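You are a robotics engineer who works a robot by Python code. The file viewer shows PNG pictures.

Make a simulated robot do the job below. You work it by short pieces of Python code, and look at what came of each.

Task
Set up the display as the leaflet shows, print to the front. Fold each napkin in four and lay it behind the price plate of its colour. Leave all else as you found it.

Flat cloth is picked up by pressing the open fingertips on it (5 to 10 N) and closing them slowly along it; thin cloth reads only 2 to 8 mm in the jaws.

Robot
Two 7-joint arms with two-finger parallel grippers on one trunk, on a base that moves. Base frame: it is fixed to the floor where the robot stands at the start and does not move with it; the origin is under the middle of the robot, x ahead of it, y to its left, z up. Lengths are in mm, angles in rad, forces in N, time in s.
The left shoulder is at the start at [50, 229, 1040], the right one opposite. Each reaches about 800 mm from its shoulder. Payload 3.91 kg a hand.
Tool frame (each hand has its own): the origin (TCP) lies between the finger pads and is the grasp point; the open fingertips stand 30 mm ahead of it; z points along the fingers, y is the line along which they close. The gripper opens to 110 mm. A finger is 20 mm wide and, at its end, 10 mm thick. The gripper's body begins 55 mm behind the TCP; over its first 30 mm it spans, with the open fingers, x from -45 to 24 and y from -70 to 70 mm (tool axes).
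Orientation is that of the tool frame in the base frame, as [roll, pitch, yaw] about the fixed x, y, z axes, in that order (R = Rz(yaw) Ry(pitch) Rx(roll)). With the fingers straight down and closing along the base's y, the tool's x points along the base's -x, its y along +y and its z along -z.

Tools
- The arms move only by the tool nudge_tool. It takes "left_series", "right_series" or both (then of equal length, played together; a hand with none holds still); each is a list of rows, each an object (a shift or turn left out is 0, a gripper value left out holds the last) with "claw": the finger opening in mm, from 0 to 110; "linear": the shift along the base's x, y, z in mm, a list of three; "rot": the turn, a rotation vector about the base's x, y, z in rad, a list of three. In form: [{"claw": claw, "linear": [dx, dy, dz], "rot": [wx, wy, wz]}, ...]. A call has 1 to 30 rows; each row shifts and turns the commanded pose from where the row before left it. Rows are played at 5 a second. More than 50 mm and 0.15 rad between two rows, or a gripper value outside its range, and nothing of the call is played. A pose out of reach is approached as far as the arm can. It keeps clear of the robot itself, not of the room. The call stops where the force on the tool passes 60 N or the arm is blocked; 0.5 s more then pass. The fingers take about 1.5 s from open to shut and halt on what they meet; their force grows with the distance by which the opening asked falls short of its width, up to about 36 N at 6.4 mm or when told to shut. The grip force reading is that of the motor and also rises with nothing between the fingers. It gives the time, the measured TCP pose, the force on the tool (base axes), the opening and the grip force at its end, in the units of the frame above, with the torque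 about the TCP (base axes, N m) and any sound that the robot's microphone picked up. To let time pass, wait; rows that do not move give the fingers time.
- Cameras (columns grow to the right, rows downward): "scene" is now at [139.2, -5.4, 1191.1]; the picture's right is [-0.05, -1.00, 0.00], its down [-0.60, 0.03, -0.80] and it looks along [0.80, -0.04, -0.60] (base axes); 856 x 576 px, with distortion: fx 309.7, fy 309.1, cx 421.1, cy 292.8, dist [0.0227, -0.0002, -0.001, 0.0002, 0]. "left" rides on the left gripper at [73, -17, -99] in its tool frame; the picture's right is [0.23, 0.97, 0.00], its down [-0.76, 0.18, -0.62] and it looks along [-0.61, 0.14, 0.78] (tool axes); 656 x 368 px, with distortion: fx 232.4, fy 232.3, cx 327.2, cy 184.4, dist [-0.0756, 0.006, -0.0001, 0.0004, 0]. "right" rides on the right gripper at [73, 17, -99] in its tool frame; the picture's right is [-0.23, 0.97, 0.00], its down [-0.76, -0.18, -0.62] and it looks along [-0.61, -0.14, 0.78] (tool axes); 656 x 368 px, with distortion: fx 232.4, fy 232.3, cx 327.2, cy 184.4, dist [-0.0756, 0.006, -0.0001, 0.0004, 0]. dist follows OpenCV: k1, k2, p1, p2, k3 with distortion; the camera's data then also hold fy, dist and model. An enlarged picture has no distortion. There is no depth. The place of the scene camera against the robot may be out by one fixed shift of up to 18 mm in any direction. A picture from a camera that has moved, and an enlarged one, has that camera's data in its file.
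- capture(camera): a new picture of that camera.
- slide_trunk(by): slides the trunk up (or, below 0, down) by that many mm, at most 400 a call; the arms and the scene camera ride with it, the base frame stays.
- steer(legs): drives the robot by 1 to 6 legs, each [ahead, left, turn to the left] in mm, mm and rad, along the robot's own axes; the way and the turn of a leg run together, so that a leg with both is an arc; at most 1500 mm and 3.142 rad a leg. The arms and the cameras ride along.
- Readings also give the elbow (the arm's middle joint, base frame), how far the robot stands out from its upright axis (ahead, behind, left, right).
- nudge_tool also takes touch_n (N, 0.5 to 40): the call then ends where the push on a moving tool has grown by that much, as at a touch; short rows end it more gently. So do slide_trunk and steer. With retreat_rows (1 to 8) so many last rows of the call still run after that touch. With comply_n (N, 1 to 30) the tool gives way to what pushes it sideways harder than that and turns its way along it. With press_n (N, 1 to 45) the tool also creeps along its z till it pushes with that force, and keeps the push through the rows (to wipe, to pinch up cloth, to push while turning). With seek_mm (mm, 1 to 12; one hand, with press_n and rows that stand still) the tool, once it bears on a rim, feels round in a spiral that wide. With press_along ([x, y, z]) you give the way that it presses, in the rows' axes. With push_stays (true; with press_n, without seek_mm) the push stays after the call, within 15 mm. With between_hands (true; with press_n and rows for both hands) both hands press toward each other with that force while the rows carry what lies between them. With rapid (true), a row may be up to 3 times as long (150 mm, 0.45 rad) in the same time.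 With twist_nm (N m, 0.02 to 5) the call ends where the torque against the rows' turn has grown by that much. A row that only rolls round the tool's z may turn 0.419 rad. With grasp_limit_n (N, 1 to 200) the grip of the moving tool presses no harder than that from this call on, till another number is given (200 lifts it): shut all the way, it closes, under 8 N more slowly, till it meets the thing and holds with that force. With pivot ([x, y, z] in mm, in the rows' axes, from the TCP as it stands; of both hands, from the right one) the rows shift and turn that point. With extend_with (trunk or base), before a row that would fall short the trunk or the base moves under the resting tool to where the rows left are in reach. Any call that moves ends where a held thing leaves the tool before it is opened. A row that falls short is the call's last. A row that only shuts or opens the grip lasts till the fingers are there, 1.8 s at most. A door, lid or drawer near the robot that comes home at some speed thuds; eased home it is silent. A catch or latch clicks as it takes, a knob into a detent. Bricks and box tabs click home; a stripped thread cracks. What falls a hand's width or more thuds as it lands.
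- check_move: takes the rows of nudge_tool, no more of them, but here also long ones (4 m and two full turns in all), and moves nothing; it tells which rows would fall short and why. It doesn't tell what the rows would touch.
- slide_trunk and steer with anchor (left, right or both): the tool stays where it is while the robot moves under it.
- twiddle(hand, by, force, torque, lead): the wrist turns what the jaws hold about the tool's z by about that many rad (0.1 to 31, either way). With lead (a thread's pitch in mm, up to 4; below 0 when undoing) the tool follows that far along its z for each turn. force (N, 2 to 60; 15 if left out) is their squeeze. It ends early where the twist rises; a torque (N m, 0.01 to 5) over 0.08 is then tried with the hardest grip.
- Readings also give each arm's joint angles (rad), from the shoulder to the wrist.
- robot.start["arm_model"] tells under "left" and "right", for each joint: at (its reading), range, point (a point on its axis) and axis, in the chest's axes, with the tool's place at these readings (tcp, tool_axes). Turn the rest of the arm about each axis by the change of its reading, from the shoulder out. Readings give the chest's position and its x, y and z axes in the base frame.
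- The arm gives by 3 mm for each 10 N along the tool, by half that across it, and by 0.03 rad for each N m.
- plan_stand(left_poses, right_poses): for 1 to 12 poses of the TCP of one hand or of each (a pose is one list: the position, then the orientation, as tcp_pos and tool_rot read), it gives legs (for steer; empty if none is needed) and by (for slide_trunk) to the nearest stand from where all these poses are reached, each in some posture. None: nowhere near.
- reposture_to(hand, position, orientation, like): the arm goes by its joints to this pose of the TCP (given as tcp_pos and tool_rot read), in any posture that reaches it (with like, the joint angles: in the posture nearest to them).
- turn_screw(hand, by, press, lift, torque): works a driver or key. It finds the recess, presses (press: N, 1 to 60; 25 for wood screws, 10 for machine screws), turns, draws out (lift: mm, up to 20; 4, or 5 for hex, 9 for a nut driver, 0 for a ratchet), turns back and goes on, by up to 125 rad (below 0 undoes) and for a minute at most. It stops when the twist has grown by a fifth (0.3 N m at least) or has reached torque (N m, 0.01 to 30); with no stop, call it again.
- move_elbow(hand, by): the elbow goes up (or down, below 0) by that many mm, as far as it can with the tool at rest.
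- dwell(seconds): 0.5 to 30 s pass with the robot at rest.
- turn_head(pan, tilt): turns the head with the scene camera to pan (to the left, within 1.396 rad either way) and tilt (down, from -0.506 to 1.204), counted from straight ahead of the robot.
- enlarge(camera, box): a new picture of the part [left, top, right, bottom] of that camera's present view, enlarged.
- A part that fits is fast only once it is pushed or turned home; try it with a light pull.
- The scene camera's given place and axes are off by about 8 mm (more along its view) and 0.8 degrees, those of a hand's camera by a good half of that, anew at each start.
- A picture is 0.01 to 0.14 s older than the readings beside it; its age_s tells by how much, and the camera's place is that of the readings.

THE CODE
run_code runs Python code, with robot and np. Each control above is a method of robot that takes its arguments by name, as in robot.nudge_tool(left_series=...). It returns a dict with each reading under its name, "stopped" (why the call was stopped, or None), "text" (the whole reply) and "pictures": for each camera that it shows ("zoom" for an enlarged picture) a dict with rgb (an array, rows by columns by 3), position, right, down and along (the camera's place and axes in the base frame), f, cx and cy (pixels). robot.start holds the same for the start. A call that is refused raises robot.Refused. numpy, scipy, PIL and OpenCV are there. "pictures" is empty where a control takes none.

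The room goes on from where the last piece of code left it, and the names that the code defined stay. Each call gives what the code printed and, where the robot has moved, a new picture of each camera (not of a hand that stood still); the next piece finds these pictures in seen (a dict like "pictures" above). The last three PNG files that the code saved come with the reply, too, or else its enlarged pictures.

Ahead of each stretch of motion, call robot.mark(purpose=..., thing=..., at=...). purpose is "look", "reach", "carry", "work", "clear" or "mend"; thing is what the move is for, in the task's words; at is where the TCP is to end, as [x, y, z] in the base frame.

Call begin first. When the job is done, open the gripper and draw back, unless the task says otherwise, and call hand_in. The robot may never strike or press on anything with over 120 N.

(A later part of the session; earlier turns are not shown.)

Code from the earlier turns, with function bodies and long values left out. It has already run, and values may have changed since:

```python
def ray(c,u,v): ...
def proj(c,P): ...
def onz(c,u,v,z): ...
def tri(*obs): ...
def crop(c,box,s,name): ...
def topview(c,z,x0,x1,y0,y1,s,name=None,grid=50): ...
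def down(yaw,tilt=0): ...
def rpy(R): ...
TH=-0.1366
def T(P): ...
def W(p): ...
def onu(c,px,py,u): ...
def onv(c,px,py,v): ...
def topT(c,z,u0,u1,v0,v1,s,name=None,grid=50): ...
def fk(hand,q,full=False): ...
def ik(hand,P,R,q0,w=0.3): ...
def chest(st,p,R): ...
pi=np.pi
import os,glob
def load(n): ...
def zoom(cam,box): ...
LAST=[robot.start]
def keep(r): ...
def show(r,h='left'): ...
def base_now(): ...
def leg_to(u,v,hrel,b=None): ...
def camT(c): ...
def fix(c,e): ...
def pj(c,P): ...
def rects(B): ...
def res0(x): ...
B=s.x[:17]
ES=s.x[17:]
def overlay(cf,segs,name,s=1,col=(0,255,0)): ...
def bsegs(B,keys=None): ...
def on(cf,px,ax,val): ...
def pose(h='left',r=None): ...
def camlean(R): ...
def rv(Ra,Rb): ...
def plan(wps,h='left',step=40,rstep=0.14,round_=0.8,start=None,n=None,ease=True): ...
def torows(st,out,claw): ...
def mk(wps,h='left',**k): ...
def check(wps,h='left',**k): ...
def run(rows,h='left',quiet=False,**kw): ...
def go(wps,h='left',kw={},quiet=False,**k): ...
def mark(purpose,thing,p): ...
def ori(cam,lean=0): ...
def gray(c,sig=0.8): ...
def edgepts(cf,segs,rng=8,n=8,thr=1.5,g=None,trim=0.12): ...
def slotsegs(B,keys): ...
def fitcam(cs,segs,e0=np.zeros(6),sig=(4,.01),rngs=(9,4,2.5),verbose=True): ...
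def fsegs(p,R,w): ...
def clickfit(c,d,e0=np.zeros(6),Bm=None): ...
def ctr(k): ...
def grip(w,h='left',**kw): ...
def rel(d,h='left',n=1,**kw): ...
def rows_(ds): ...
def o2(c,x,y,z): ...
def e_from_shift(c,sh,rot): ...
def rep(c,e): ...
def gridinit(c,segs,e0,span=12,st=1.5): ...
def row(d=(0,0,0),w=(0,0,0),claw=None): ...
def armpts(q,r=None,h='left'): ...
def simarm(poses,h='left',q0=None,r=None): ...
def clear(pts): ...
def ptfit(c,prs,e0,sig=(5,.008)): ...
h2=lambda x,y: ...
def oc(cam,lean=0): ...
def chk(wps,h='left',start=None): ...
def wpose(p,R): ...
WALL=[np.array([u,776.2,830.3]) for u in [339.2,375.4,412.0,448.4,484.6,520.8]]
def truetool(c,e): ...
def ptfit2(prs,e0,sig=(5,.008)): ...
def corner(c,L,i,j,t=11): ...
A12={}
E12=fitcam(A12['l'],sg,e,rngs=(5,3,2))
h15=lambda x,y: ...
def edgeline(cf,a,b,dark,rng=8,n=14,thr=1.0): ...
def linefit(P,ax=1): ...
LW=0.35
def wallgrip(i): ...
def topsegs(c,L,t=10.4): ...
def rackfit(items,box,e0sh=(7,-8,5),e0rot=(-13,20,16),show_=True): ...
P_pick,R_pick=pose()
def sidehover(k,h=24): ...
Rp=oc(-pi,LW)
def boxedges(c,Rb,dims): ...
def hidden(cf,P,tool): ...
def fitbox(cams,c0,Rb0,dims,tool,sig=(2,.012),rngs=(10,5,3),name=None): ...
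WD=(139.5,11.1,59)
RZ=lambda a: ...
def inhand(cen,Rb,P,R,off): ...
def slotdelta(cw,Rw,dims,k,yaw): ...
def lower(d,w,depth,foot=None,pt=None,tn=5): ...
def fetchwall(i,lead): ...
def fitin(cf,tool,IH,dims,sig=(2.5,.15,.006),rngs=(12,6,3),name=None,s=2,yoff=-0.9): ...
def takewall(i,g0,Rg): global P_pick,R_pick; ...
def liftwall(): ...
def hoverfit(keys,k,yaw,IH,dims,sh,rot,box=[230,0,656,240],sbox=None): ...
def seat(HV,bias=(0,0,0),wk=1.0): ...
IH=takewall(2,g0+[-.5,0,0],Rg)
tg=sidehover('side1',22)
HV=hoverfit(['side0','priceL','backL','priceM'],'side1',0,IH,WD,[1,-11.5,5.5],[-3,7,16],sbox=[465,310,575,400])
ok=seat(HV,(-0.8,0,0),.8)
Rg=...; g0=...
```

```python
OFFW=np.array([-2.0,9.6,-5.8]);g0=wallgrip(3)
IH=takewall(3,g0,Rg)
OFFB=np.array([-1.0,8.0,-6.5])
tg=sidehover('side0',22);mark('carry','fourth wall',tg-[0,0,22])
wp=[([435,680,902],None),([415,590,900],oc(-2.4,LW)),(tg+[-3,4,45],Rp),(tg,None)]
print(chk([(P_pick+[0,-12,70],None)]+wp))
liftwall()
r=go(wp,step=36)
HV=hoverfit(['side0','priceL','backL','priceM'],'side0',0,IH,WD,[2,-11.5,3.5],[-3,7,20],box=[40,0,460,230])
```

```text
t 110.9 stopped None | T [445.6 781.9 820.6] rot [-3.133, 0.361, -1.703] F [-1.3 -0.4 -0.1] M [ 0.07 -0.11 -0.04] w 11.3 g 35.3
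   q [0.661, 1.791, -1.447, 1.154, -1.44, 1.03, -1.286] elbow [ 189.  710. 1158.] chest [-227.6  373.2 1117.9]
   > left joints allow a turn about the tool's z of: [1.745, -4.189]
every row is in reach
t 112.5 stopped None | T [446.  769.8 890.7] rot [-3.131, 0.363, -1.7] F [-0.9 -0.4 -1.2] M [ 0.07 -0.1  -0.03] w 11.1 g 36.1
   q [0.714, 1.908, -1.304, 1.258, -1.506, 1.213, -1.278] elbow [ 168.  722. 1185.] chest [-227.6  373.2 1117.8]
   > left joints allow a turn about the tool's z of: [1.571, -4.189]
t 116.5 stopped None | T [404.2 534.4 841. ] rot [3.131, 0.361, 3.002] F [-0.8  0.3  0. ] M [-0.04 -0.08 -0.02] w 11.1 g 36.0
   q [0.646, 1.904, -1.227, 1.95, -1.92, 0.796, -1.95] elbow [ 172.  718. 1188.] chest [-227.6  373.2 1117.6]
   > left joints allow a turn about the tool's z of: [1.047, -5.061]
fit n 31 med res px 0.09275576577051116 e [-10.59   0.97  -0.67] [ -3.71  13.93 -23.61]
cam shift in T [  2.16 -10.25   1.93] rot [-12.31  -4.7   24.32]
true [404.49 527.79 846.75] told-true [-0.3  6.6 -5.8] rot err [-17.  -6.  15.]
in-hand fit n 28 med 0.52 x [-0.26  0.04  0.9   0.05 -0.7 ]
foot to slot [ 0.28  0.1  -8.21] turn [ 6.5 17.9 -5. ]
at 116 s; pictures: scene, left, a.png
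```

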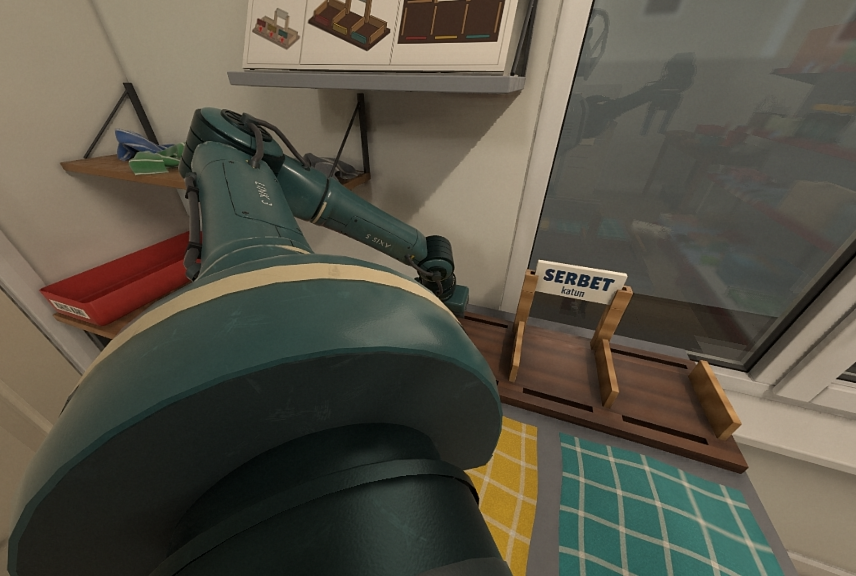

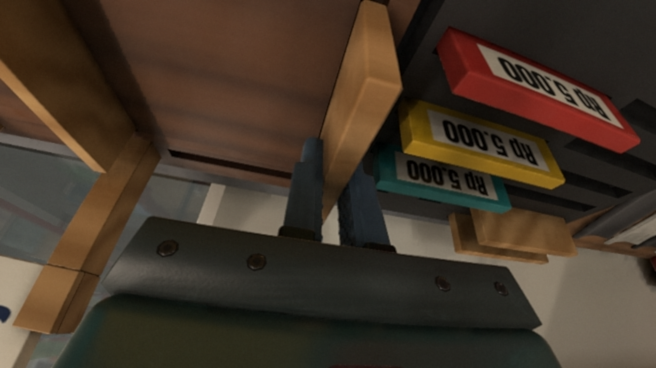

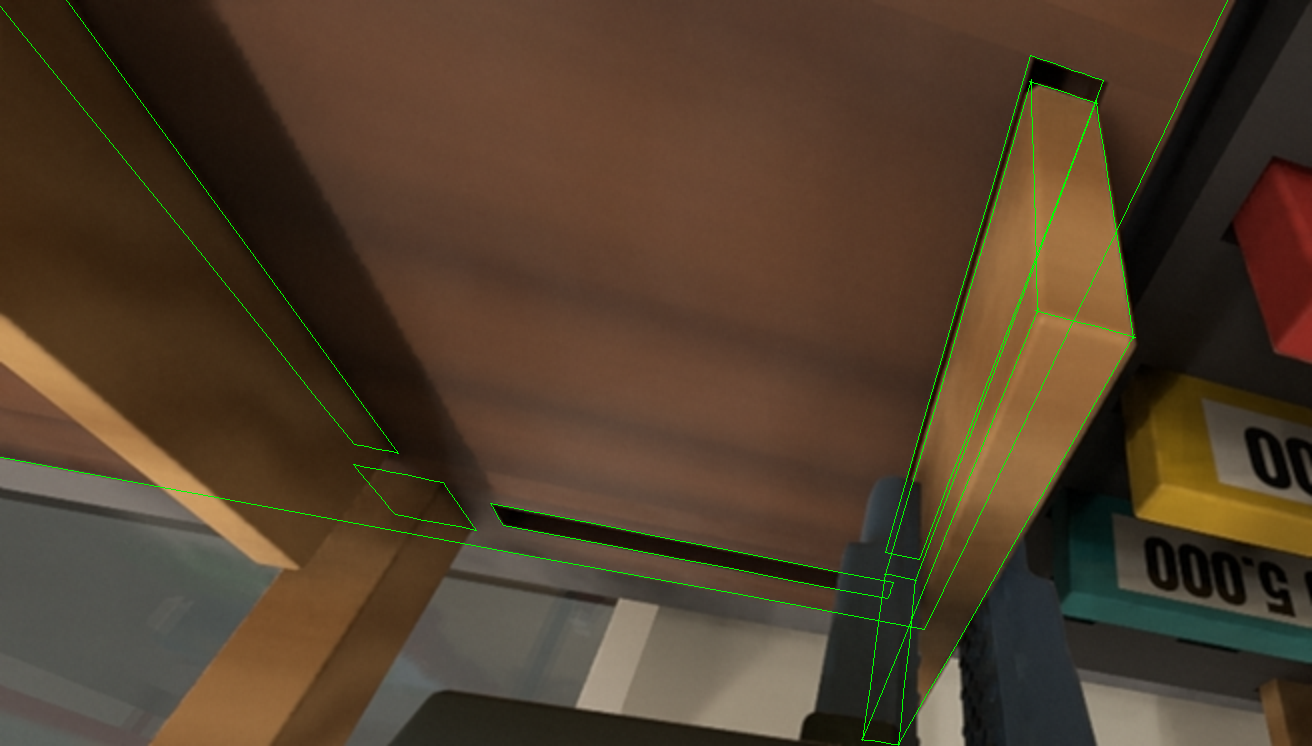

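```python
ok=seat(HV,(-0.6,0,0),.6)
if ok:
    p,R=pose();mark('clear','fourth wall',p+[0,0,50])
    r=grip(25)
    OFFW=np.array([-2.5,9.8,-5.2])
    g0=wallgrip(4);Rg=oc(-pi/2,LW)
    wp=[(p+[-6,0,52],None,25),([440,620,885],oc(-2.2,LW)),([g0[0]-4,690,882],Rg),(g0+[0,-40,50],Rg,25)]
    print(chk(wp+[(g0,None)]));mark('reach','fifth wall',g0)
    r=go(wp,step=40,rstep=.145)
    c,e,pt,Rt=rackfit([(w,139.5) for w in WALL[4:]],[150,0,440,213],e0sh=(7.5,-6.4,2.5),e0rot=(-14,8,20))
    print(clear(armpts(r['left_joint angles'])))
```

```text
t 118.5 stopped stopped in row 8 (left hand): the force on the tool changed by as much as was asked; the commanded pose now lies on the row's line, as far along as the tool got | T [404.9 534.7 819. ] rot [3.124, 0.351, 2.991] F [-1.   0.1  0.6] M [ 0.02 -0.13  0.02] w 11.1 g 36.2
   q [0.62, 1.857, -1.25, 1.913, -1.955, 0.766, -1.934] elbow [ 182.  713. 1178.] chest [-227.7  373.2 1117.6]
   > left joints allow a turn about the tool's z of: [1.047, -5.061]
   > stopped in row 8 (left hand): the force on the tool changed by as much as was asked; the commanded pose now lies on the row's line, as far along as the tool got
went [  0.67   0.29 -22.  ] expected -22.21230648821586
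seated
t 119.0 stopped None | T [404.9 534.7 819. ] rot [3.124, 0.351, 2.991] F [-0.6  0.  -0.1] M [ 0.   -0.08  0.  ] w 25.2 g 0.1
   q [0.62, 1.857, -1.25, 1.913, -1.957, 0.766, -1.932] elbow [ 182.  713. 1178.] chest [-227.6  373.2 1117.6]
   > left joints allow a turn about the tool's z of: [1.047, -5.061]
every row is in reach
t 122.7 stopped None | T [481.2 742.3 871.3] rot [-3.129, 0.363, -1.698] F [-0.5 -0.8  0. ] M [ 0.1  -0.06 -0.01] w 25.2 g 0.0
   q [0.607, 1.752, -1.134, 1.103, -1.559, 1.264, -1.274] elbow [ 198.  701. 1153.] chest [-227.6  373.2 1117.4]
   > left joints allow a turn about the tool's z of: [1.745, -4.189]
fit n 38 med res px 0.2727772074445218 e [-5.73 -6.35 -5.1 ] [-3.15 21.82 -4.02]
cam shift in T [ 7.48 -6.19 -2.23] rot [-0.53  8.01 20.92]
true [483.48 733.91 872.48] told-true [-2.3  8.4 -1.2] rot err [-2.  4. 10.]
{'wood': 61, 'grey': 98, 'wall': 74}
at 123 s; pictures: scene, left, a.png
```

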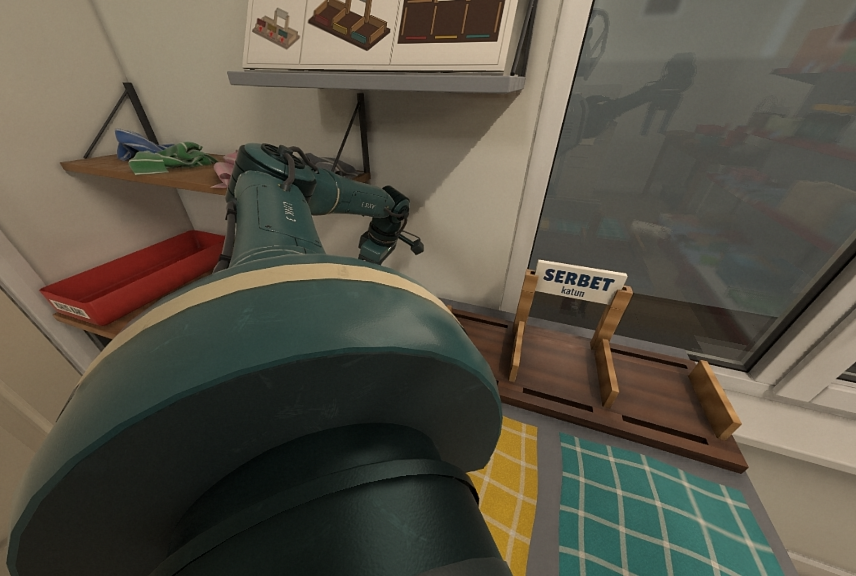

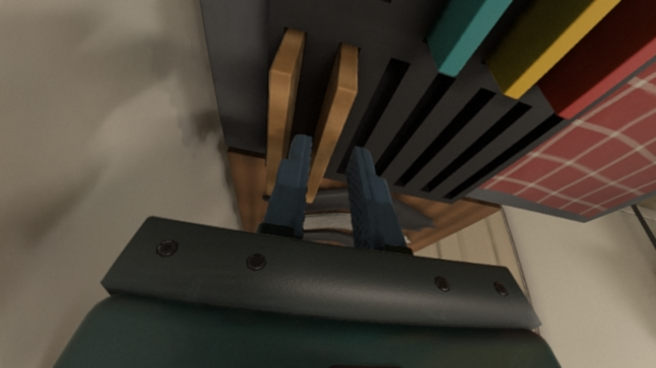

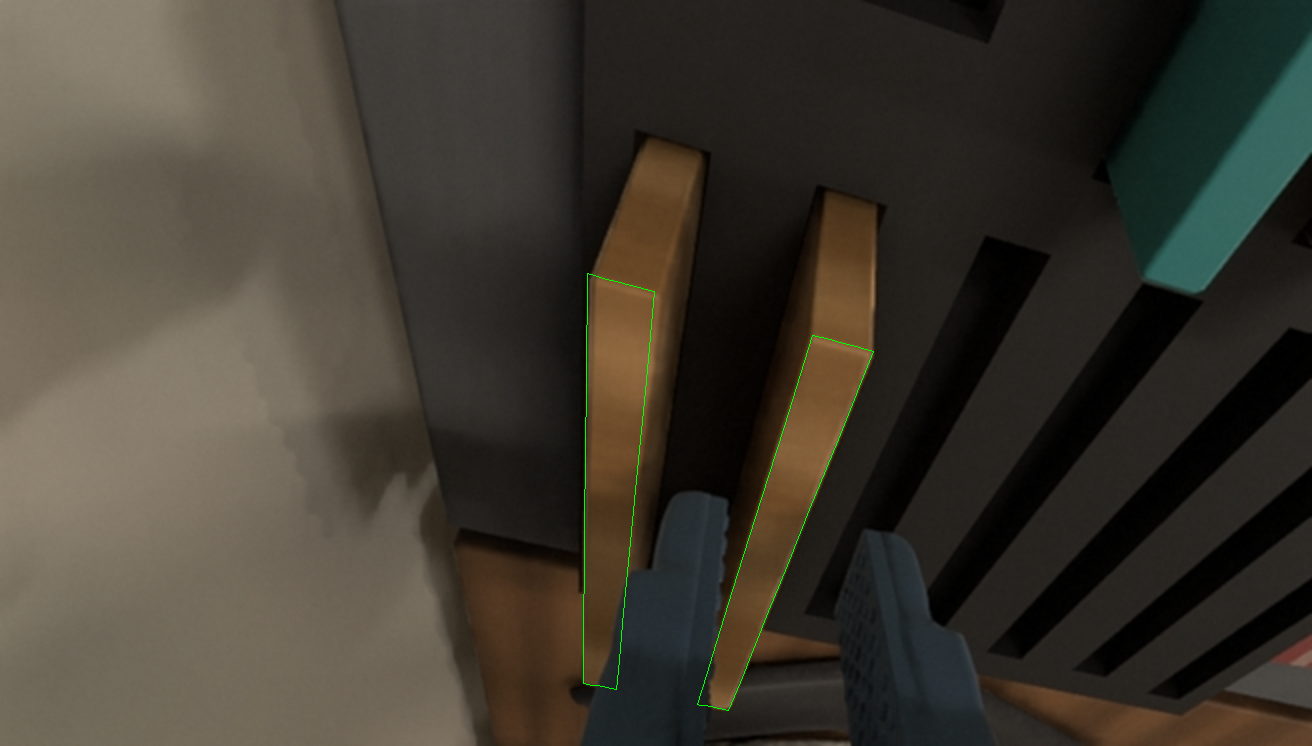

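```python
c=ctr('backL');print(c)
tg=np.array([c[0],c[1]+4.5,826+23])+[-1,8.5,-7.5];Rb_=oc(pi/2,LW)
wp=[([450,680,902],oc(-1.3,LW)),([405,600,902],oc(-.4,LW)),([405,540,902],oc(.5,LW)),([470,490,898],oc(1.35,LW)),(tg+[-3,8,35],Rb_),(tg,None)]
print(chk([(g0,Rg),(g0+[0,-12,70],None)]+wp))
st,out=plan(wp,start=(g0+[0,-12,70],Rg),step=36,rstep=.145);sm=simarm(out);print(len(out),[(clear(x[2])['wall'],clear(x[2])['wood']) for x in sm])
print('camera u',[round((p+R@[100,-17,-110])[0]) for p,R,_ in out])
IH=takewall(4,g0,Rg)
mark('carry','fifth wall',tg-[0,0,22])
liftwall()
r=go(wp,step=36,rstep=.145)
```

```text
[505.37 457.18 785.57]
every row is in reach
25 [(76, 42), (81, 69), (87, 88), (88, 98), (87, 102), (86, 105), (87, 108), (88, 110), (90, 111), (90, 112), (88, 112), (87, 112), (87, 112), (89, 112), (91, 113), (92, 113), (88, 113), (83, 113), (80, 114), (77, 115), (74, 116), (69, 117), (60, 122), (52, 127), (51, 128)]
camera u [499, 500, 502, 507, 516, 523, 529, 532, 533, 534, 537, 537, 534, 528, 520, 513, 510, 506, 501, 494, 487, 483, 483, 485, 486]
t 124.5 stopped None | T [482.2 781.  820.9] rot [-3.137, 0.361, -1.704] F [-2.3 -0.6 -0.3] M [ 0.11 -0.06 -0.06] w 11.3 g 35.9
   q [0.557, 1.658, -1.258, 0.911, -1.442, 1.114, -1.403] elbow [ 211.  692. 1128.] chest [-227.7  373.2 1117.4]
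   > left joints allow a turn about the tool's z of: [1.571, -4.363]
t 126.2 stopped None | T [482.5 769.4 891.5] rot [-3.131, 0.363, -1.7] F [-1.   0.1 -0.9] M [ 0.01 -0.13 -0.04] w 11.1 g 35.8
   q [0.585, 1.782, -1.121, 1.035, -1.51, 1.271, -1.374] elbow [ 195.  704. 1162.] chest [-227.6  373.2 1117.4]
   > left joints allow a turn about the tool's z of: [1.571, -4.363]
t 131.6 stopped None | T [504.3 470.6 840.8] rot [3.128, 0.34, 1.431] F [ 0.6  0.7 -0.1] M [-0.06  0.07 -0.04] w 11.1 g 35.4
   q [0.724, 1.454, -0.934, 1.136, -1.25, 1.187, 1.974] elbow [ 236.  657. 1086.] chest [-227.6  373.2 1117.2]
   > left joints allow a turn about the tool's z of: [4.887, -1.047]
at 132 s; pictures: scene, left
```

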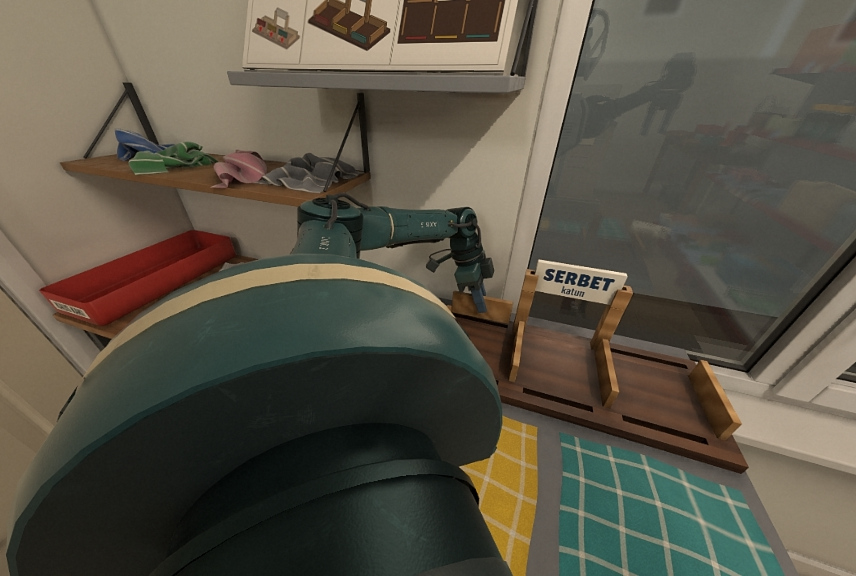

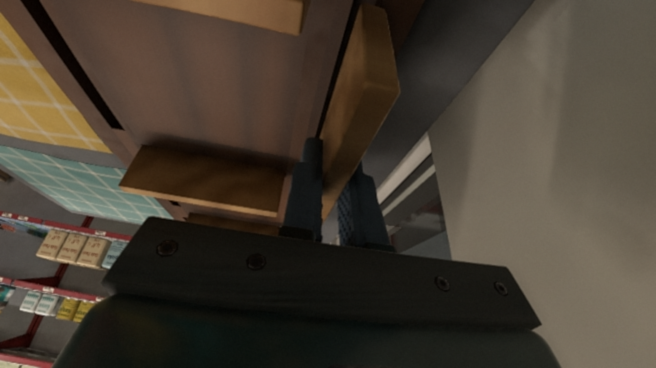

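```python
def hoverfit(keys,k,yaw,IH,dims,sh,rot,box=[230,0,656,240],sbox=None,boxes=None,span=6):
    cs_=[zoom('left',b) for b in (boxes or [])]+[zoom('left',box)];c=cs_[-1];sg=slotsegs(B,keys)
    e=gridinit(cs_[0],sg,e_from_shift(c,sh,rot),span=span,st=1);e=fitcam(cs_,sg,e,rngs=(7,4,2),sig=(3,.007));rep(c,e)
    p,R=pose();pt,Rt=truetool(c,e);print('true',pt,'told-true',(p-pt).round(1),'rot err',(rv(R,Rt)*1000).round())
    cw,Rw=fitin(fix(c,e),(pt,Rt),IH,dims,name='a.png');foot,d,w=slotdelta(cw,Rw,dims,k,yaw)
    if boxes: overlay(fix(cs_[0],e),bsegs(B),'c.png',2)
    cs=None
    if sbox:
        cs=fix(zoom('scene',sbox),ES);overlay(cs,[(e_[0],e_[1]) for e_ in boxedges(cw,Rw,dims)]+bsegs(B,[k]),'b.png')
    return dict(foot=foot,d=d,w=w,pt=pt,c=c,e=e,cs=cs,cw=cw,Rw=Rw)
HV=hoverfit(['priceL','backL','priceM'],'backL',pi/2,IH,WD,[-2,-6,4],[-18,4,10],box=[260,0,460,200],boxes=[[0,0,440,230]],sbox=[440,270,540,340])
```

```text
fit n 46 med res px 0.0930671055345634 e [-1.73  5.93  6.16] [-24.22   7.96 -23.79]
cam shift in T [ 0.22 -8.52  1.84] rot [-25.84  10.59  20.89]
true [508.36 461.64 848.67] told-true [-4.   8.9 -7.9] rot err [-27.  13.  11.]
in-hand fit n 27 med 0.53 x [-0.04  0.06  2.1   0.19 -1.07]
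foot to slot [ -2.34   1.37 -10.45] turn [16.3 -0.  -1.4]
at 132 s; pictures: a.png, c.png, b.png
```

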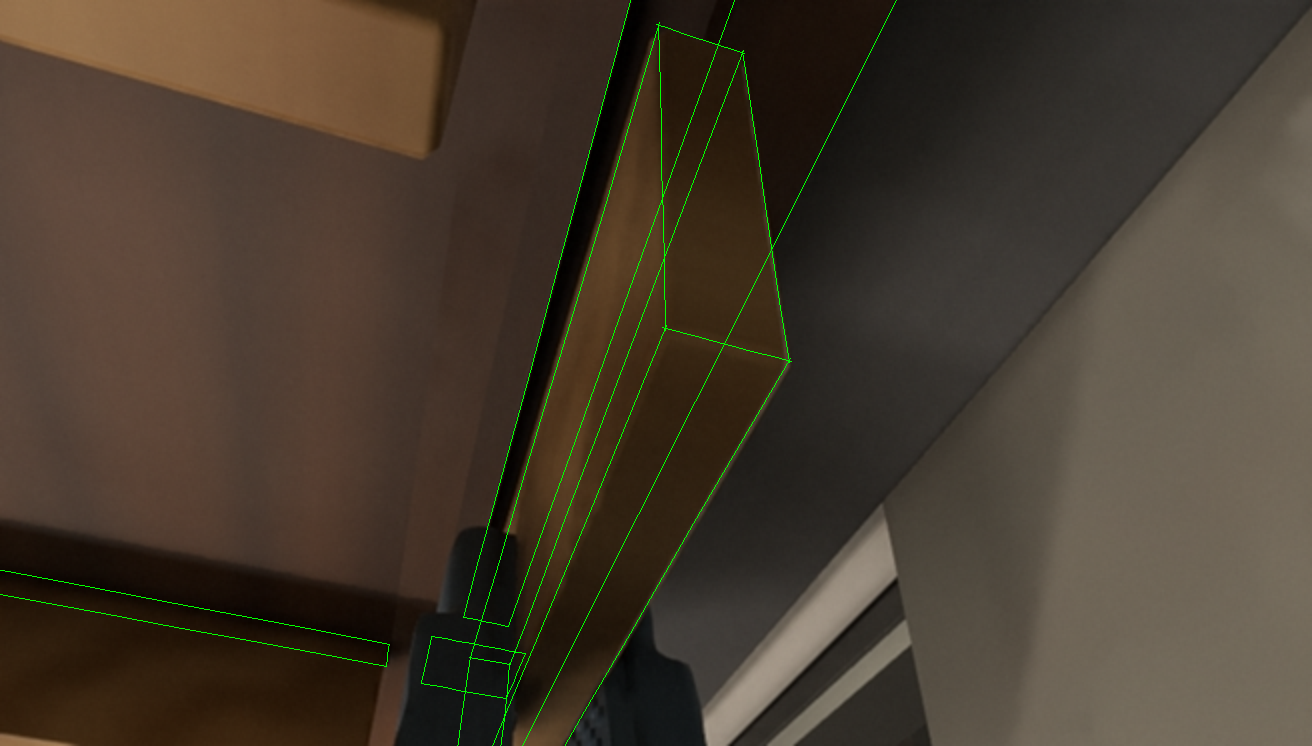

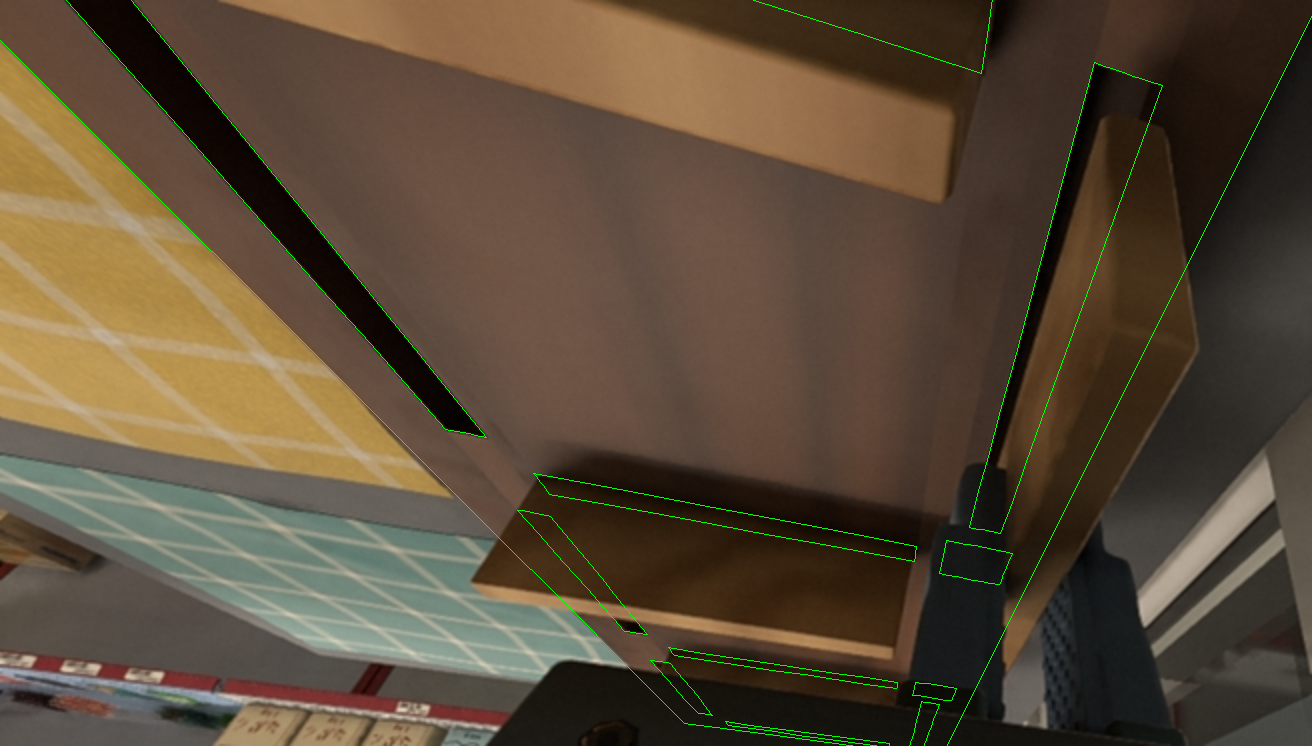

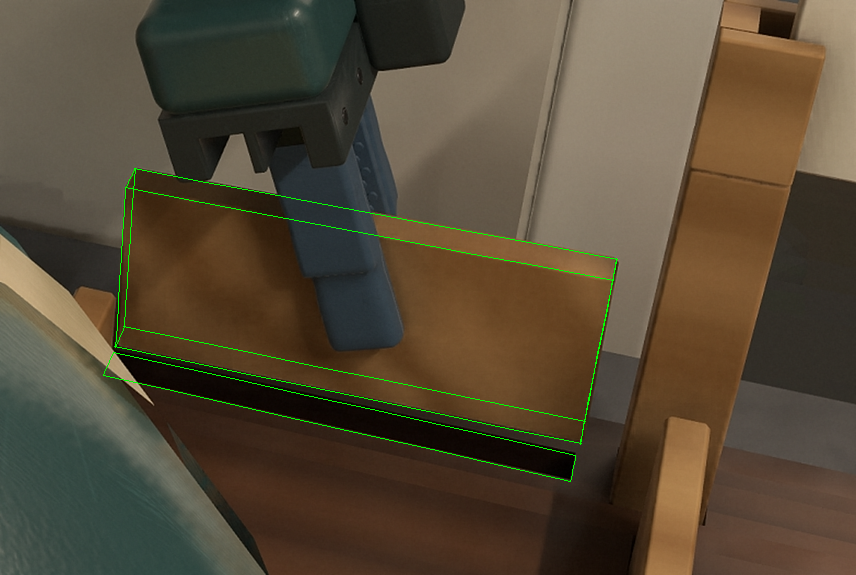

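```python
ok=seat(HV,(0,0.4,0),.9)
if ok:
    p,R=pose();mark('clear','fifth wall',p+[0,0,50])
    r=grip(25)
    OFFW=np.array([-2.8,9.8,-4.8])
    g0=wallgrip(5);Rg=oc(-pi/2,LW)
    wp=[(p+[-4,6,54],None,25),([440,530,890],oc(.7,LW)),([420,600,890],oc(-.4,LW)),([490,690,884],oc(-1.4,LW)),(g0+[0,-40,50],Rg,25)]
    t=chk(wp+[(g0,None),(g0+[0,0,30],None),(g0+[0,-12,70],None)]);print(t)
    st,out=plan(wp,step=40,rstep=.145);print('camera u',[round((p+R@[100,-17,-110])[0]) for p,R,_ in out])
    if t.startswith('every'):
        mark('reach','sixth wall',g0)
        r=go(wp,step=40,rstep=.145)
        print(clear(armpts(r['left_joint angles'])))
        z=zoom('left',[150,0,440,213]);cf=fix(z,e_from_shift(z,(8,-6.4,2),(-12,8,20)));overlay(cf,[(a,b) for a,b,_ in topsegs(WALL[5],139.5)],'a.png',2)
```

```text
t 133.6 stopped stopped in row 8 (left hand): the force on the tool changed by as much as was asked; the commanded pose now lies on the row's line, as far along as the tool got | T [502.2 471.4 817.2] rot [3.133, 0.326, 1.432] F [0.3 0.3 1. ] M [ 0.04  0.02 -0.03] w 11.1 g 35.9
   q [0.691, 1.428, -0.948, 1.115, -1.251, 1.148, 1.96] elbow [ 237.  652. 1078.] chest [-227.7  373.2 1117.2]
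   > left joints allow a turn about the tool's z of: [4.887, -1.047]
   > stopped in row 8 (left hand): the force on the tool changed by as much as was asked; the commanded pose now lies on the row's line, as far along as the tool got
went [ -2.13   0.82 -23.6 ] expected -24.454759038639736
seated
t 134.2 stopped None | T [502.1 471.3 817.2] rot [3.133, 0.325, 1.432] F [0.4 0.6 0.2] M [-0.07  0.05 -0.03] w 25.2 g 0.0
   q [0.691, 1.428, -0.948, 1.115, -1.251, 1.148, 1.962] elbow [ 237.  652. 1078.] chest [-227.6  373.2 1117.2]
   > left joints allow a turn about the tool's z of: [4.887, -1.047]
every row is in reach
camera u [483, 483, 489, 498, 507, 515, 522, 529, 538, 547, 553, 557, 558, 557, 552, 550, 551, 552, 550, 547, 541, 534, 531, 533, 535]
t 139.7 stopped None | T [518.2 741.9 871.4] rot [-3.137, 0.358, -1.707] F [-0.8 -0.5 -0.1] M [ 0.07 -0.11 -0.03] w 25.2 g 0.0
   q [0.585, 1.567, -0.883, 0.813, -1.728, 1.388, -1.426] elbow [ 223.  676. 1110.] chest [-227.6  373.2 1117.2]
   > left joints allow a turn about the tool's z of: [1.571, -4.363]
{'wood': 65, 'grey': 119, 'wall': 37}
at 140 s; pictures: scene, left, a.png
```

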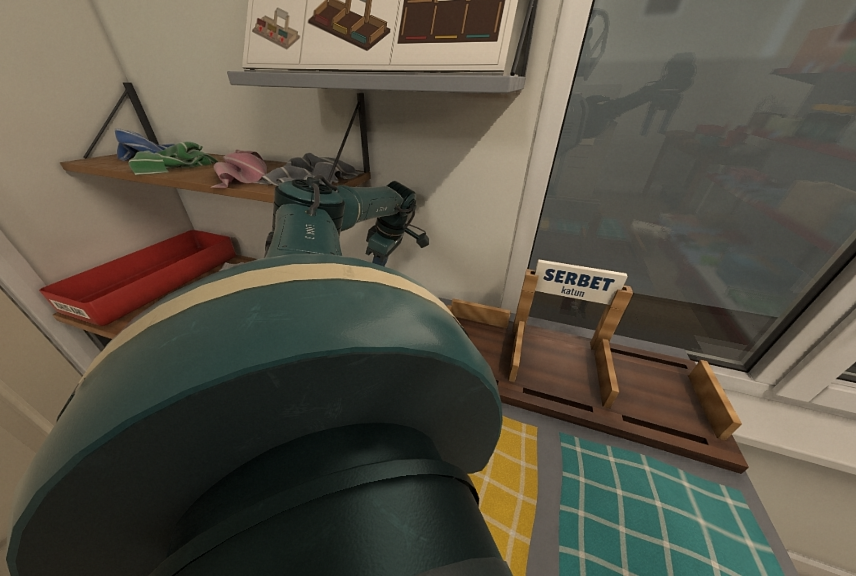

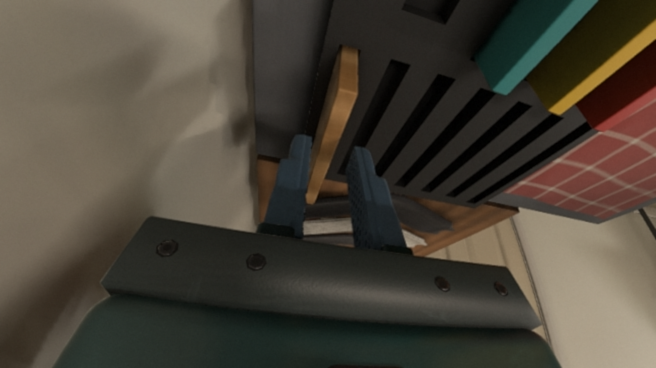

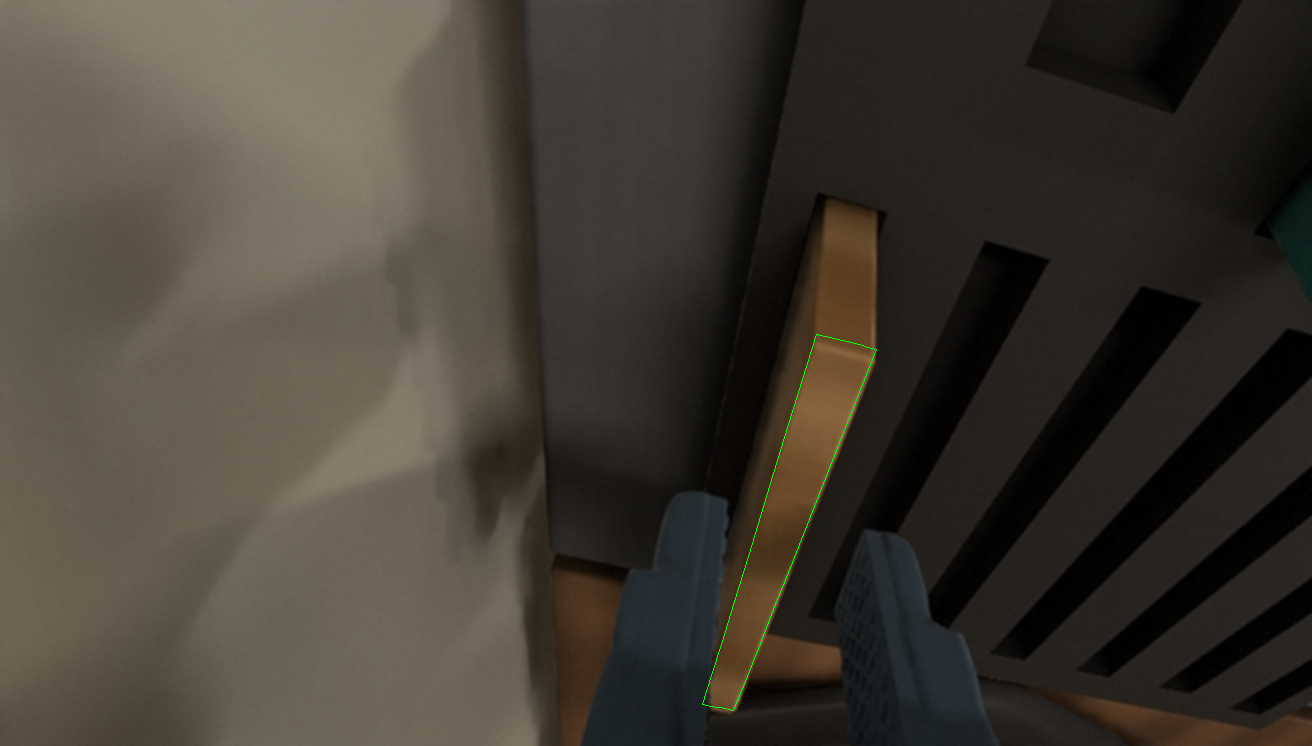

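```python
IH=takewall(5,g0,Rg)
c=ctr('backR');print(c)
tg=np.array([c[0],c[1]-4.5,826+23])+[0,9.5,-8.5]
mark('carry','sixth wall',tg-[0,0,22])
liftwall()
r=go([([480,680,902],None),([375,500,905],oc(-pi/2+.15,LW))],step=40)
def chestpose():
    r=LAST[0];ax=np.array(r['chest axes']);return [r['chest position'][0],r['chest position'][1],np.arctan2(ax[1,0],ax[0,0])]
print(chestpose(),r['robot x, y, heading'])
leg=leg_to(-229,238,-1.08,chestpose());print(leg)
r=keep(robot.steer(legs=[leg]));show(r);print(chestpose()[2]-TH)
wp=[([420,85,902],Rg),([500,85,897],None),(tg+[0,-4,32],None),(tg,None)]
print(chk(wp+[(tg-[0,0,26],None)]))
```

```text
t 141.8 stopped None | T [517.8 782.1 821.9] rot [-3.129, 0.361, -1.703] F [-1.2 -0.8  0. ] M [ 0.07 -0.12 -0.05] w 11.1 g 36.1
   q [0.531, 1.459, -0.922, 0.572, -1.667, 1.25, -1.571] elbow [ 231.  662. 1080.] chest [-227.6  373.2 1117.2]
   > left joints allow a turn about the tool's z of: [1.396, -4.538]
[508.86  96.46 785.57]
t 143.5 stopped None | T [518.1 769.9 891.9] rot [-3.128, 0.363, -1.701] F [-1.2 -0.4 -0.8] M [ 0.05 -0.13 -0.04] w 11.1 g 36.0
   q [0.579, 1.597, -0.866, 0.752, -1.714, 1.391, -1.508] elbow [ 220.  681. 1118.] chest [-227.7  373.3 1117.2]
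   > left joints allow a turn about the tool's z of: [1.396, -4.363]
t 145.8 stopped None | T [374.5 499.7 905.1] rot [-3.128, 0.363, -1.553] F [-0.7 -0.6 -0.7] M [ 0.08 -0.08 -0.03] w 11.1 g 36.2
   q [0.649, 1.604, -0.782, 1.801, -1.716, 1.77, -0.365] elbow [ 219.  682. 1123.] chest [-227.5  373.2 1117.5]
   > left joints allow a turn about the tool's z of: [2.618, -3.316]
[326.3, 71.9, np.float64(0.9852899736789577)] [322.9, 74.2, -0.982]
[-5.29946508401688, -166.85251683836594, -2.201889973678958]
t 151.6 stopped None | T [-616.7 -127.4  904.3] rot [-3.129, 0.361, 2.504] F [ 0.1  0.9 -0.8] M [-0.13 -0.01 -0.04] w 11.1 g 36.0
   q [0.649, 1.606, -0.784, 1.799, -1.716, 1.768, -0.368] elbow [-378. -114. 1123.] chest [-351.3  428.3 1117.6]
   > cut short: leg 1
-2.9369411370588443
left hand would fall short: row 1, 2, 3, 4, 5 (row 1: joint 2 at its end (1 is at the shoulder); short by 755.0 mm and 1.484 rad; no clear posture reaches the last pose from here; it does with the base -450.0 mm ahead and 0.0 to the left
at 152 s; pictures: scene, right, left
```

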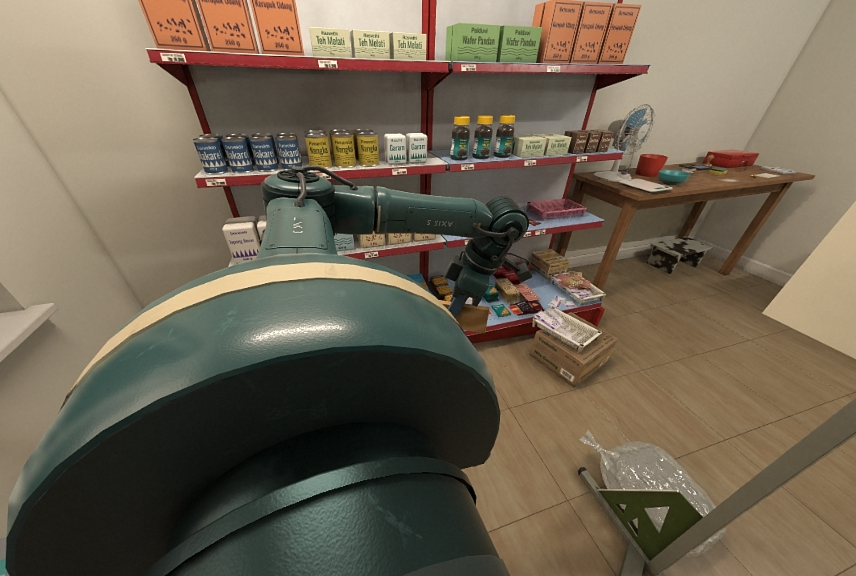

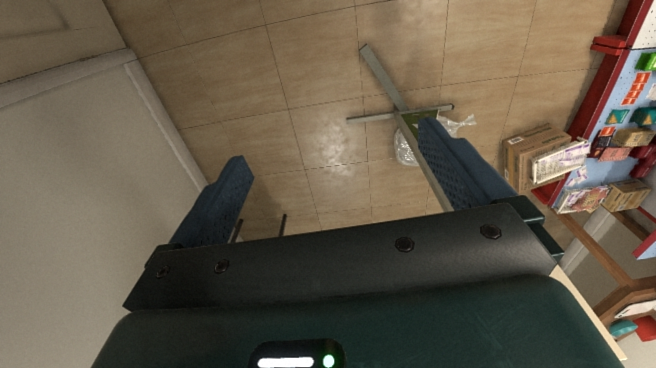

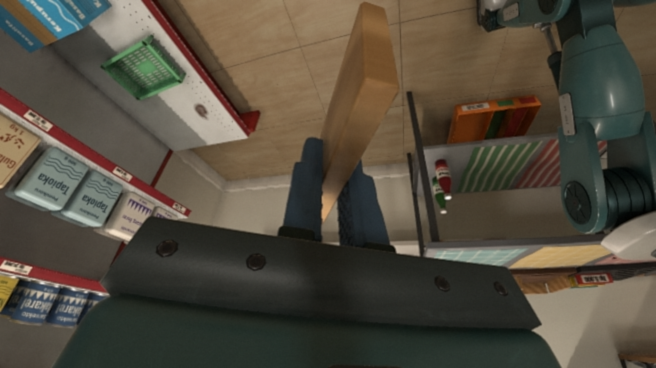

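```python
def chestpose():
    r=LAST[0];ax=np.array(r['chest axes']);return [r['chest position'][0],r['chest position'][1],float(np.arctan2(ax[0,1],ax[0,0]))]
print(LAST[0]['text']);print(chestpose())
Sx=fix(seen['scene'],ES);Rx=fix(seen['right'],np.zeros(6));Lx=fix(seen['left'],np.zeros(6))
print('stand foot (right cam)',on(Rx,(399,113),2,20),'ends',[on(Rx,x,2,10).round() for x in [(363,46),(346,119),(453,106)]],'scene end',on(Sx,(582,472),2,10))
print('board corner',tri((Sx,762,313),(Rx,556,266)))
print('store shelf post',on(Lx,(256,113),2,0),'carton',on(Sx,(572,384),2,0))
old=fix(load(sorted(glob.glob('pics/1*_left.png'))[0][5:-4]),np.zeros(6))
c12=fix(A12['l'],E12);print('stand end seen at t=57',on(c12,h2(1160,563),2,10))
print('right hand',T(LAST[0]['right_tcp_pos']),T(LAST[0]['right_elbow']))
z=zoom('right',[300,20,656,368]);z=zoom('left',[390,60,656,330])
```

```text
time_s: 151.6
left_tcp_pos: [-127.4, -371.0, 904.3]
left_tool_rot: [-3.129, 0.361, 2.504]
left_wrist_force: [0.2, 0.9, -0.8]
left_ft_torque: [-0.13, 0.01, -0.04]
left_width: 11.1
left_gripper_force: 36.0
left_joint angles: [0.649, 1.606, -0.784, 1.799, -1.716, 1.768, -0.368]
left_elbow: [110.9, -389.9, 1123.1]
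right_tcp_pos: [-184.1, 279.2, 1116.1]
right_tool_rot: [-3.14, -0.011, -0.066]
right_wrist_force: [0.3, 0.3, 0.1]
right_ft_torque: [-0.04, 0.05, 0.0]
right_width: 110.0
right_gripper_force: 0.1
right_joint angles: [2.112, 0.567, -1.639, 1.758, -1.07, 1.71, -1.934]
right_elbow: [-45.9, 541.1, 1256.9]
trunk travel left (down, up): [-338.0, 165.0]
robot x, y, heading: [208.7, 143.4, 3.07]
stands out: [450.0, 300.0, 590.0, 440.0]
chest position: [211.2, 143.3, 1117.6]
chest axes: [[-0.9977, 0.068, 0.0], [-0.068, -0.9977, -0.0004], [0.0, -0.0004, 1.0]]
head pan, tilt: [1.203, 0.6]
cut short: leg 1
[211.2, 143.3, 3.0735411370588444]
stand foot (right cam) [-1192.05   195.45    20.  ] ends [array([-847.,  361.,   10.]), array([-1187.,   478.,    10.]), array([-1197.,   -96.,    10.])] scene end [-1209.44   -78.6     10.  ]
board corner (array([-1207.72,    47.3 ,   920.24]), [25.4, 25.4])
store shelf post [  -0.24 -820.69   -0.  ] carton [-1472.61  -451.41     0.  ]
stand end seen at t=57 [-1222.49   -84.21    10.  ]
right hand [-761.41  509.06 1116.1 ] [-660.17  787.34 1256.9 ]
at 152 s; pictures: 230_zoom.png, 231_zoom.png
```

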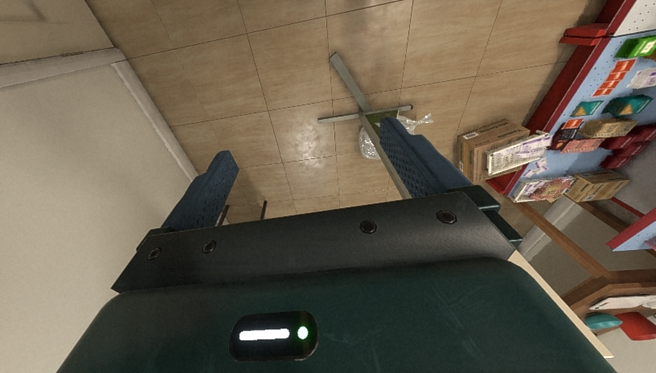

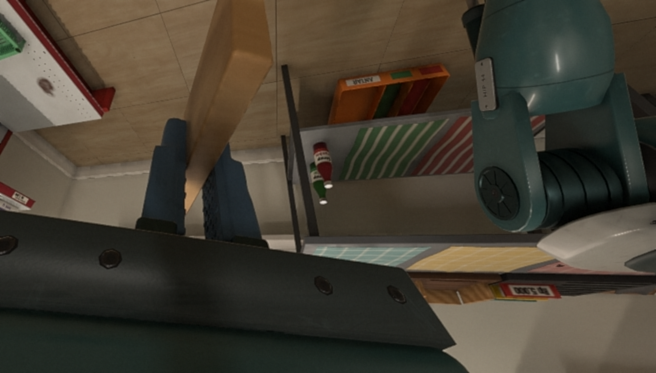

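```python
def leg_to(u,v,hrel):
    x,y,h=chestpose();assert abs((h-LAST[0]['robot x, y, heading'][2]+pi)%(2*pi)-pi)<.02
    P=W([u,v,0])[:2]-[x,y];c,s=np.cos(h),np.sin(h);d=np.array([c*P[0]+s*P[1],-s*P[0]+c*P[1]]);th=(TH+hrel-h+pi)%(2*pi)-pi
    if abs(th)>1e-3:
        V=np.array([[np.sin(th),-(1-np.cos(th))],[1-np.cos(th),np.sin(th)]])/th;d=np.linalg.solve(V,d)
    return [float(d[0]),float(d[1]),float(th)]
def simleg(leg,n=8):
    x,y,h=chestpose();loc=RZ(-h)@(np.array(LAST[0]['left_tcp_pos'])-[x,y,0]);locr=RZ(-h)@(np.array(LAST[0]['right_tcp_pos'])-[x,y,0])
    for k in range(n+1):
        th=leg[2]*k/n;a=np.array(leg[:2])*k/n
        if abs(th)>1e-6: a=np.array([[np.sin(th),-(1-np.cos(th))],[1-np.cos(th),np.sin(th)]])/th@a
        c=RZ(h)@np.r_[a,0]+[x,y,0];print('base',T(c)[:2].round(),round((h+th-TH+pi)%(2*pi)-pi,2),'left',T(c+RZ(h+th)@loc).round(),'right',T(c+RZ(h+th)@locr).round())
leg=leg_to(-231,240,-1.09);print(leg);simleg(leg)
overlay(fix(z,np.zeros(6)),[(np.array([160,637,0.]),np.array([156,256,0.]))],'a.png')
```

```text
[124.91519227788284, 233.3597879382507, 1.983044170120742]
base [-351.  428.] -3.07 left [-617. -127.  904.] right [-761.  509. 1116.]
base [-361.  397.] -2.83 left [-482. -207.  904.] right [-778.  374. 1116.]
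base [-363.  364.] -2.58 left [-332. -251.  904.] right [-762.  240. 1116.]
base [-356.  331.] -2.33 left [-175. -257.  904.] right [-713.  113. 1116.]
base [-342.  302.] -2.08 left [ -22. -225.  904.] right [-634.    3. 1116.]
base [-321.  276.] -1.83 left [ 118. -156.  904.] right [-531.  -85. 1116.]
base [-294.  257.] -1.59 left [237. -54. 904.] right [-409. -145. 1116.]
base [-264.  244.] -1.34 left [328.  74. 904.] right [-276. -173. 1116.]
base [-231.  240.] -1.09 left [384. 219. 904.] right [-141. -168. 1116.]
at 152 s; pictures: a.png
```

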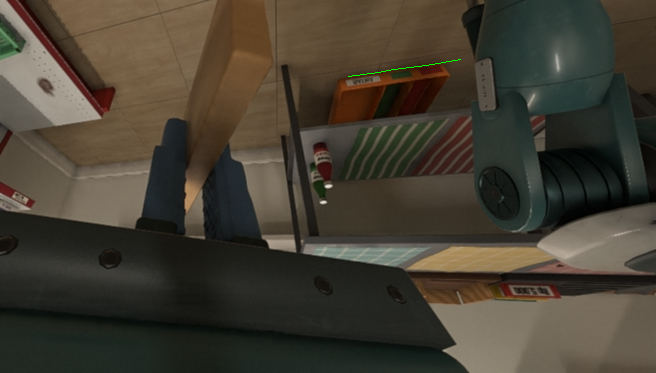

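```python
mark('mend','sixth wall',[384,219,904])
r=keep(robot.steer(legs=[leg]));show(r);print(chestpose()[2]-TH)
wp=[([420,85,902],Rg),([500,85,897],None),(tg+[0,-4,32],None),(tg,None)]
print(chk(wp+[(tg-[0,0,26],None)]))
```

```text
t 156.8 stopped None | T [383.6 213.5 904.7] rot [-3.13, 0.363, -1.805] F [-1.2 -0.1 -0.8] M [ 0.02 -0.16 -0.05] w 11.1 g 35.6
   q [0.649, 1.606, -0.784, 1.799, -1.716, 1.768, -0.368] elbow [ 277.  429. 1123.] chest [-231.6  239.6 1117.6]
   > cut short: leg 1
-1.099069384210507
every row is in reach
at 157 s; pictures: scene, right, left
```

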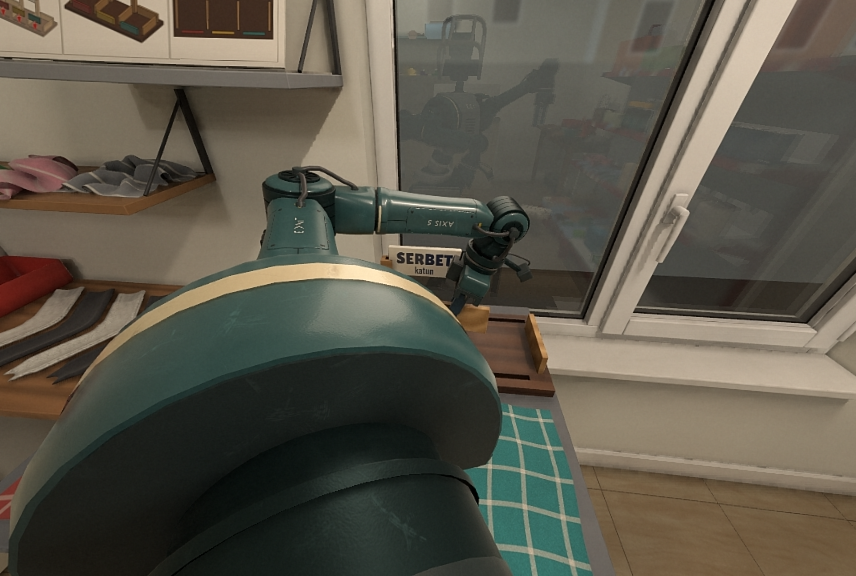

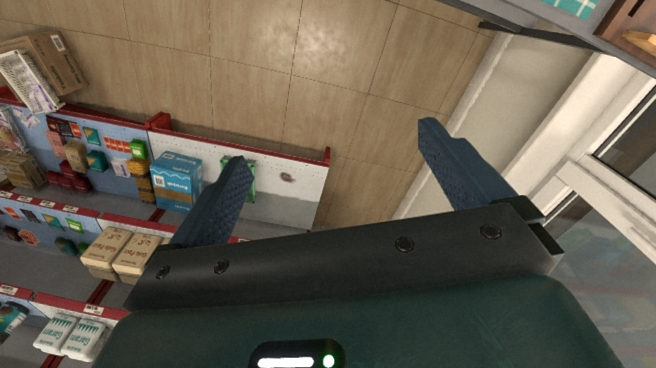

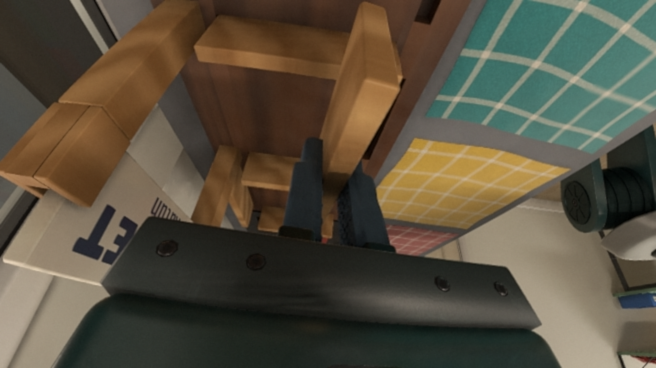

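```python
mark('carry','sixth wall',tg-[0,0,22])
r=go(wp,step=34)
HV=hoverfit(['priceR','backR','priceM'],'backR',pi/2,IH,WD,[5,-7,5],[-14,16,14],box=[260,0,460,200],boxes=[[230,0,656,230]],sbox=[450,285,550,355])
```

```text
t 159.2 stopped None | T [509.2 101.4 839.8] rot [-3.129, 0.367, -1.7] F [-1.1 -0.3 -1.2] M [ 0.07 -0.12 -0.04] w 11.1 g 36.2
   q [1.169, 0.932, -1.098, 0.712, -2.086, 1.751, -0.744] elbow [ 293.  241. 1048.] chest [-231.3  239.7 1117.7]
   > left joints allow a turn about the tool's z of: [2.269, -3.84]
fit n 41 med res px 0.1373954392108701 e [-0.67 -3.61 -4.65] [11.36 50.93 10.83]
cam shift in T [ 1.97 -5.56 -0.62] rot [-22.15  31.62  36.74]
true [502.74  91.53 840.81] told-true [ 6.5  9.9 -1. ] rot err [-24.  28.  27.]
in-hand fit n 28 med 0.64 x [ 0.72  0.05  0.52 -0.06 -0.55]
foot to slot [ 6.16  0.58 -1.86] turn [  5.6 -16.1 -19.4]
at 159 s; pictures: scene, left, a.png, c.png, b.png
```

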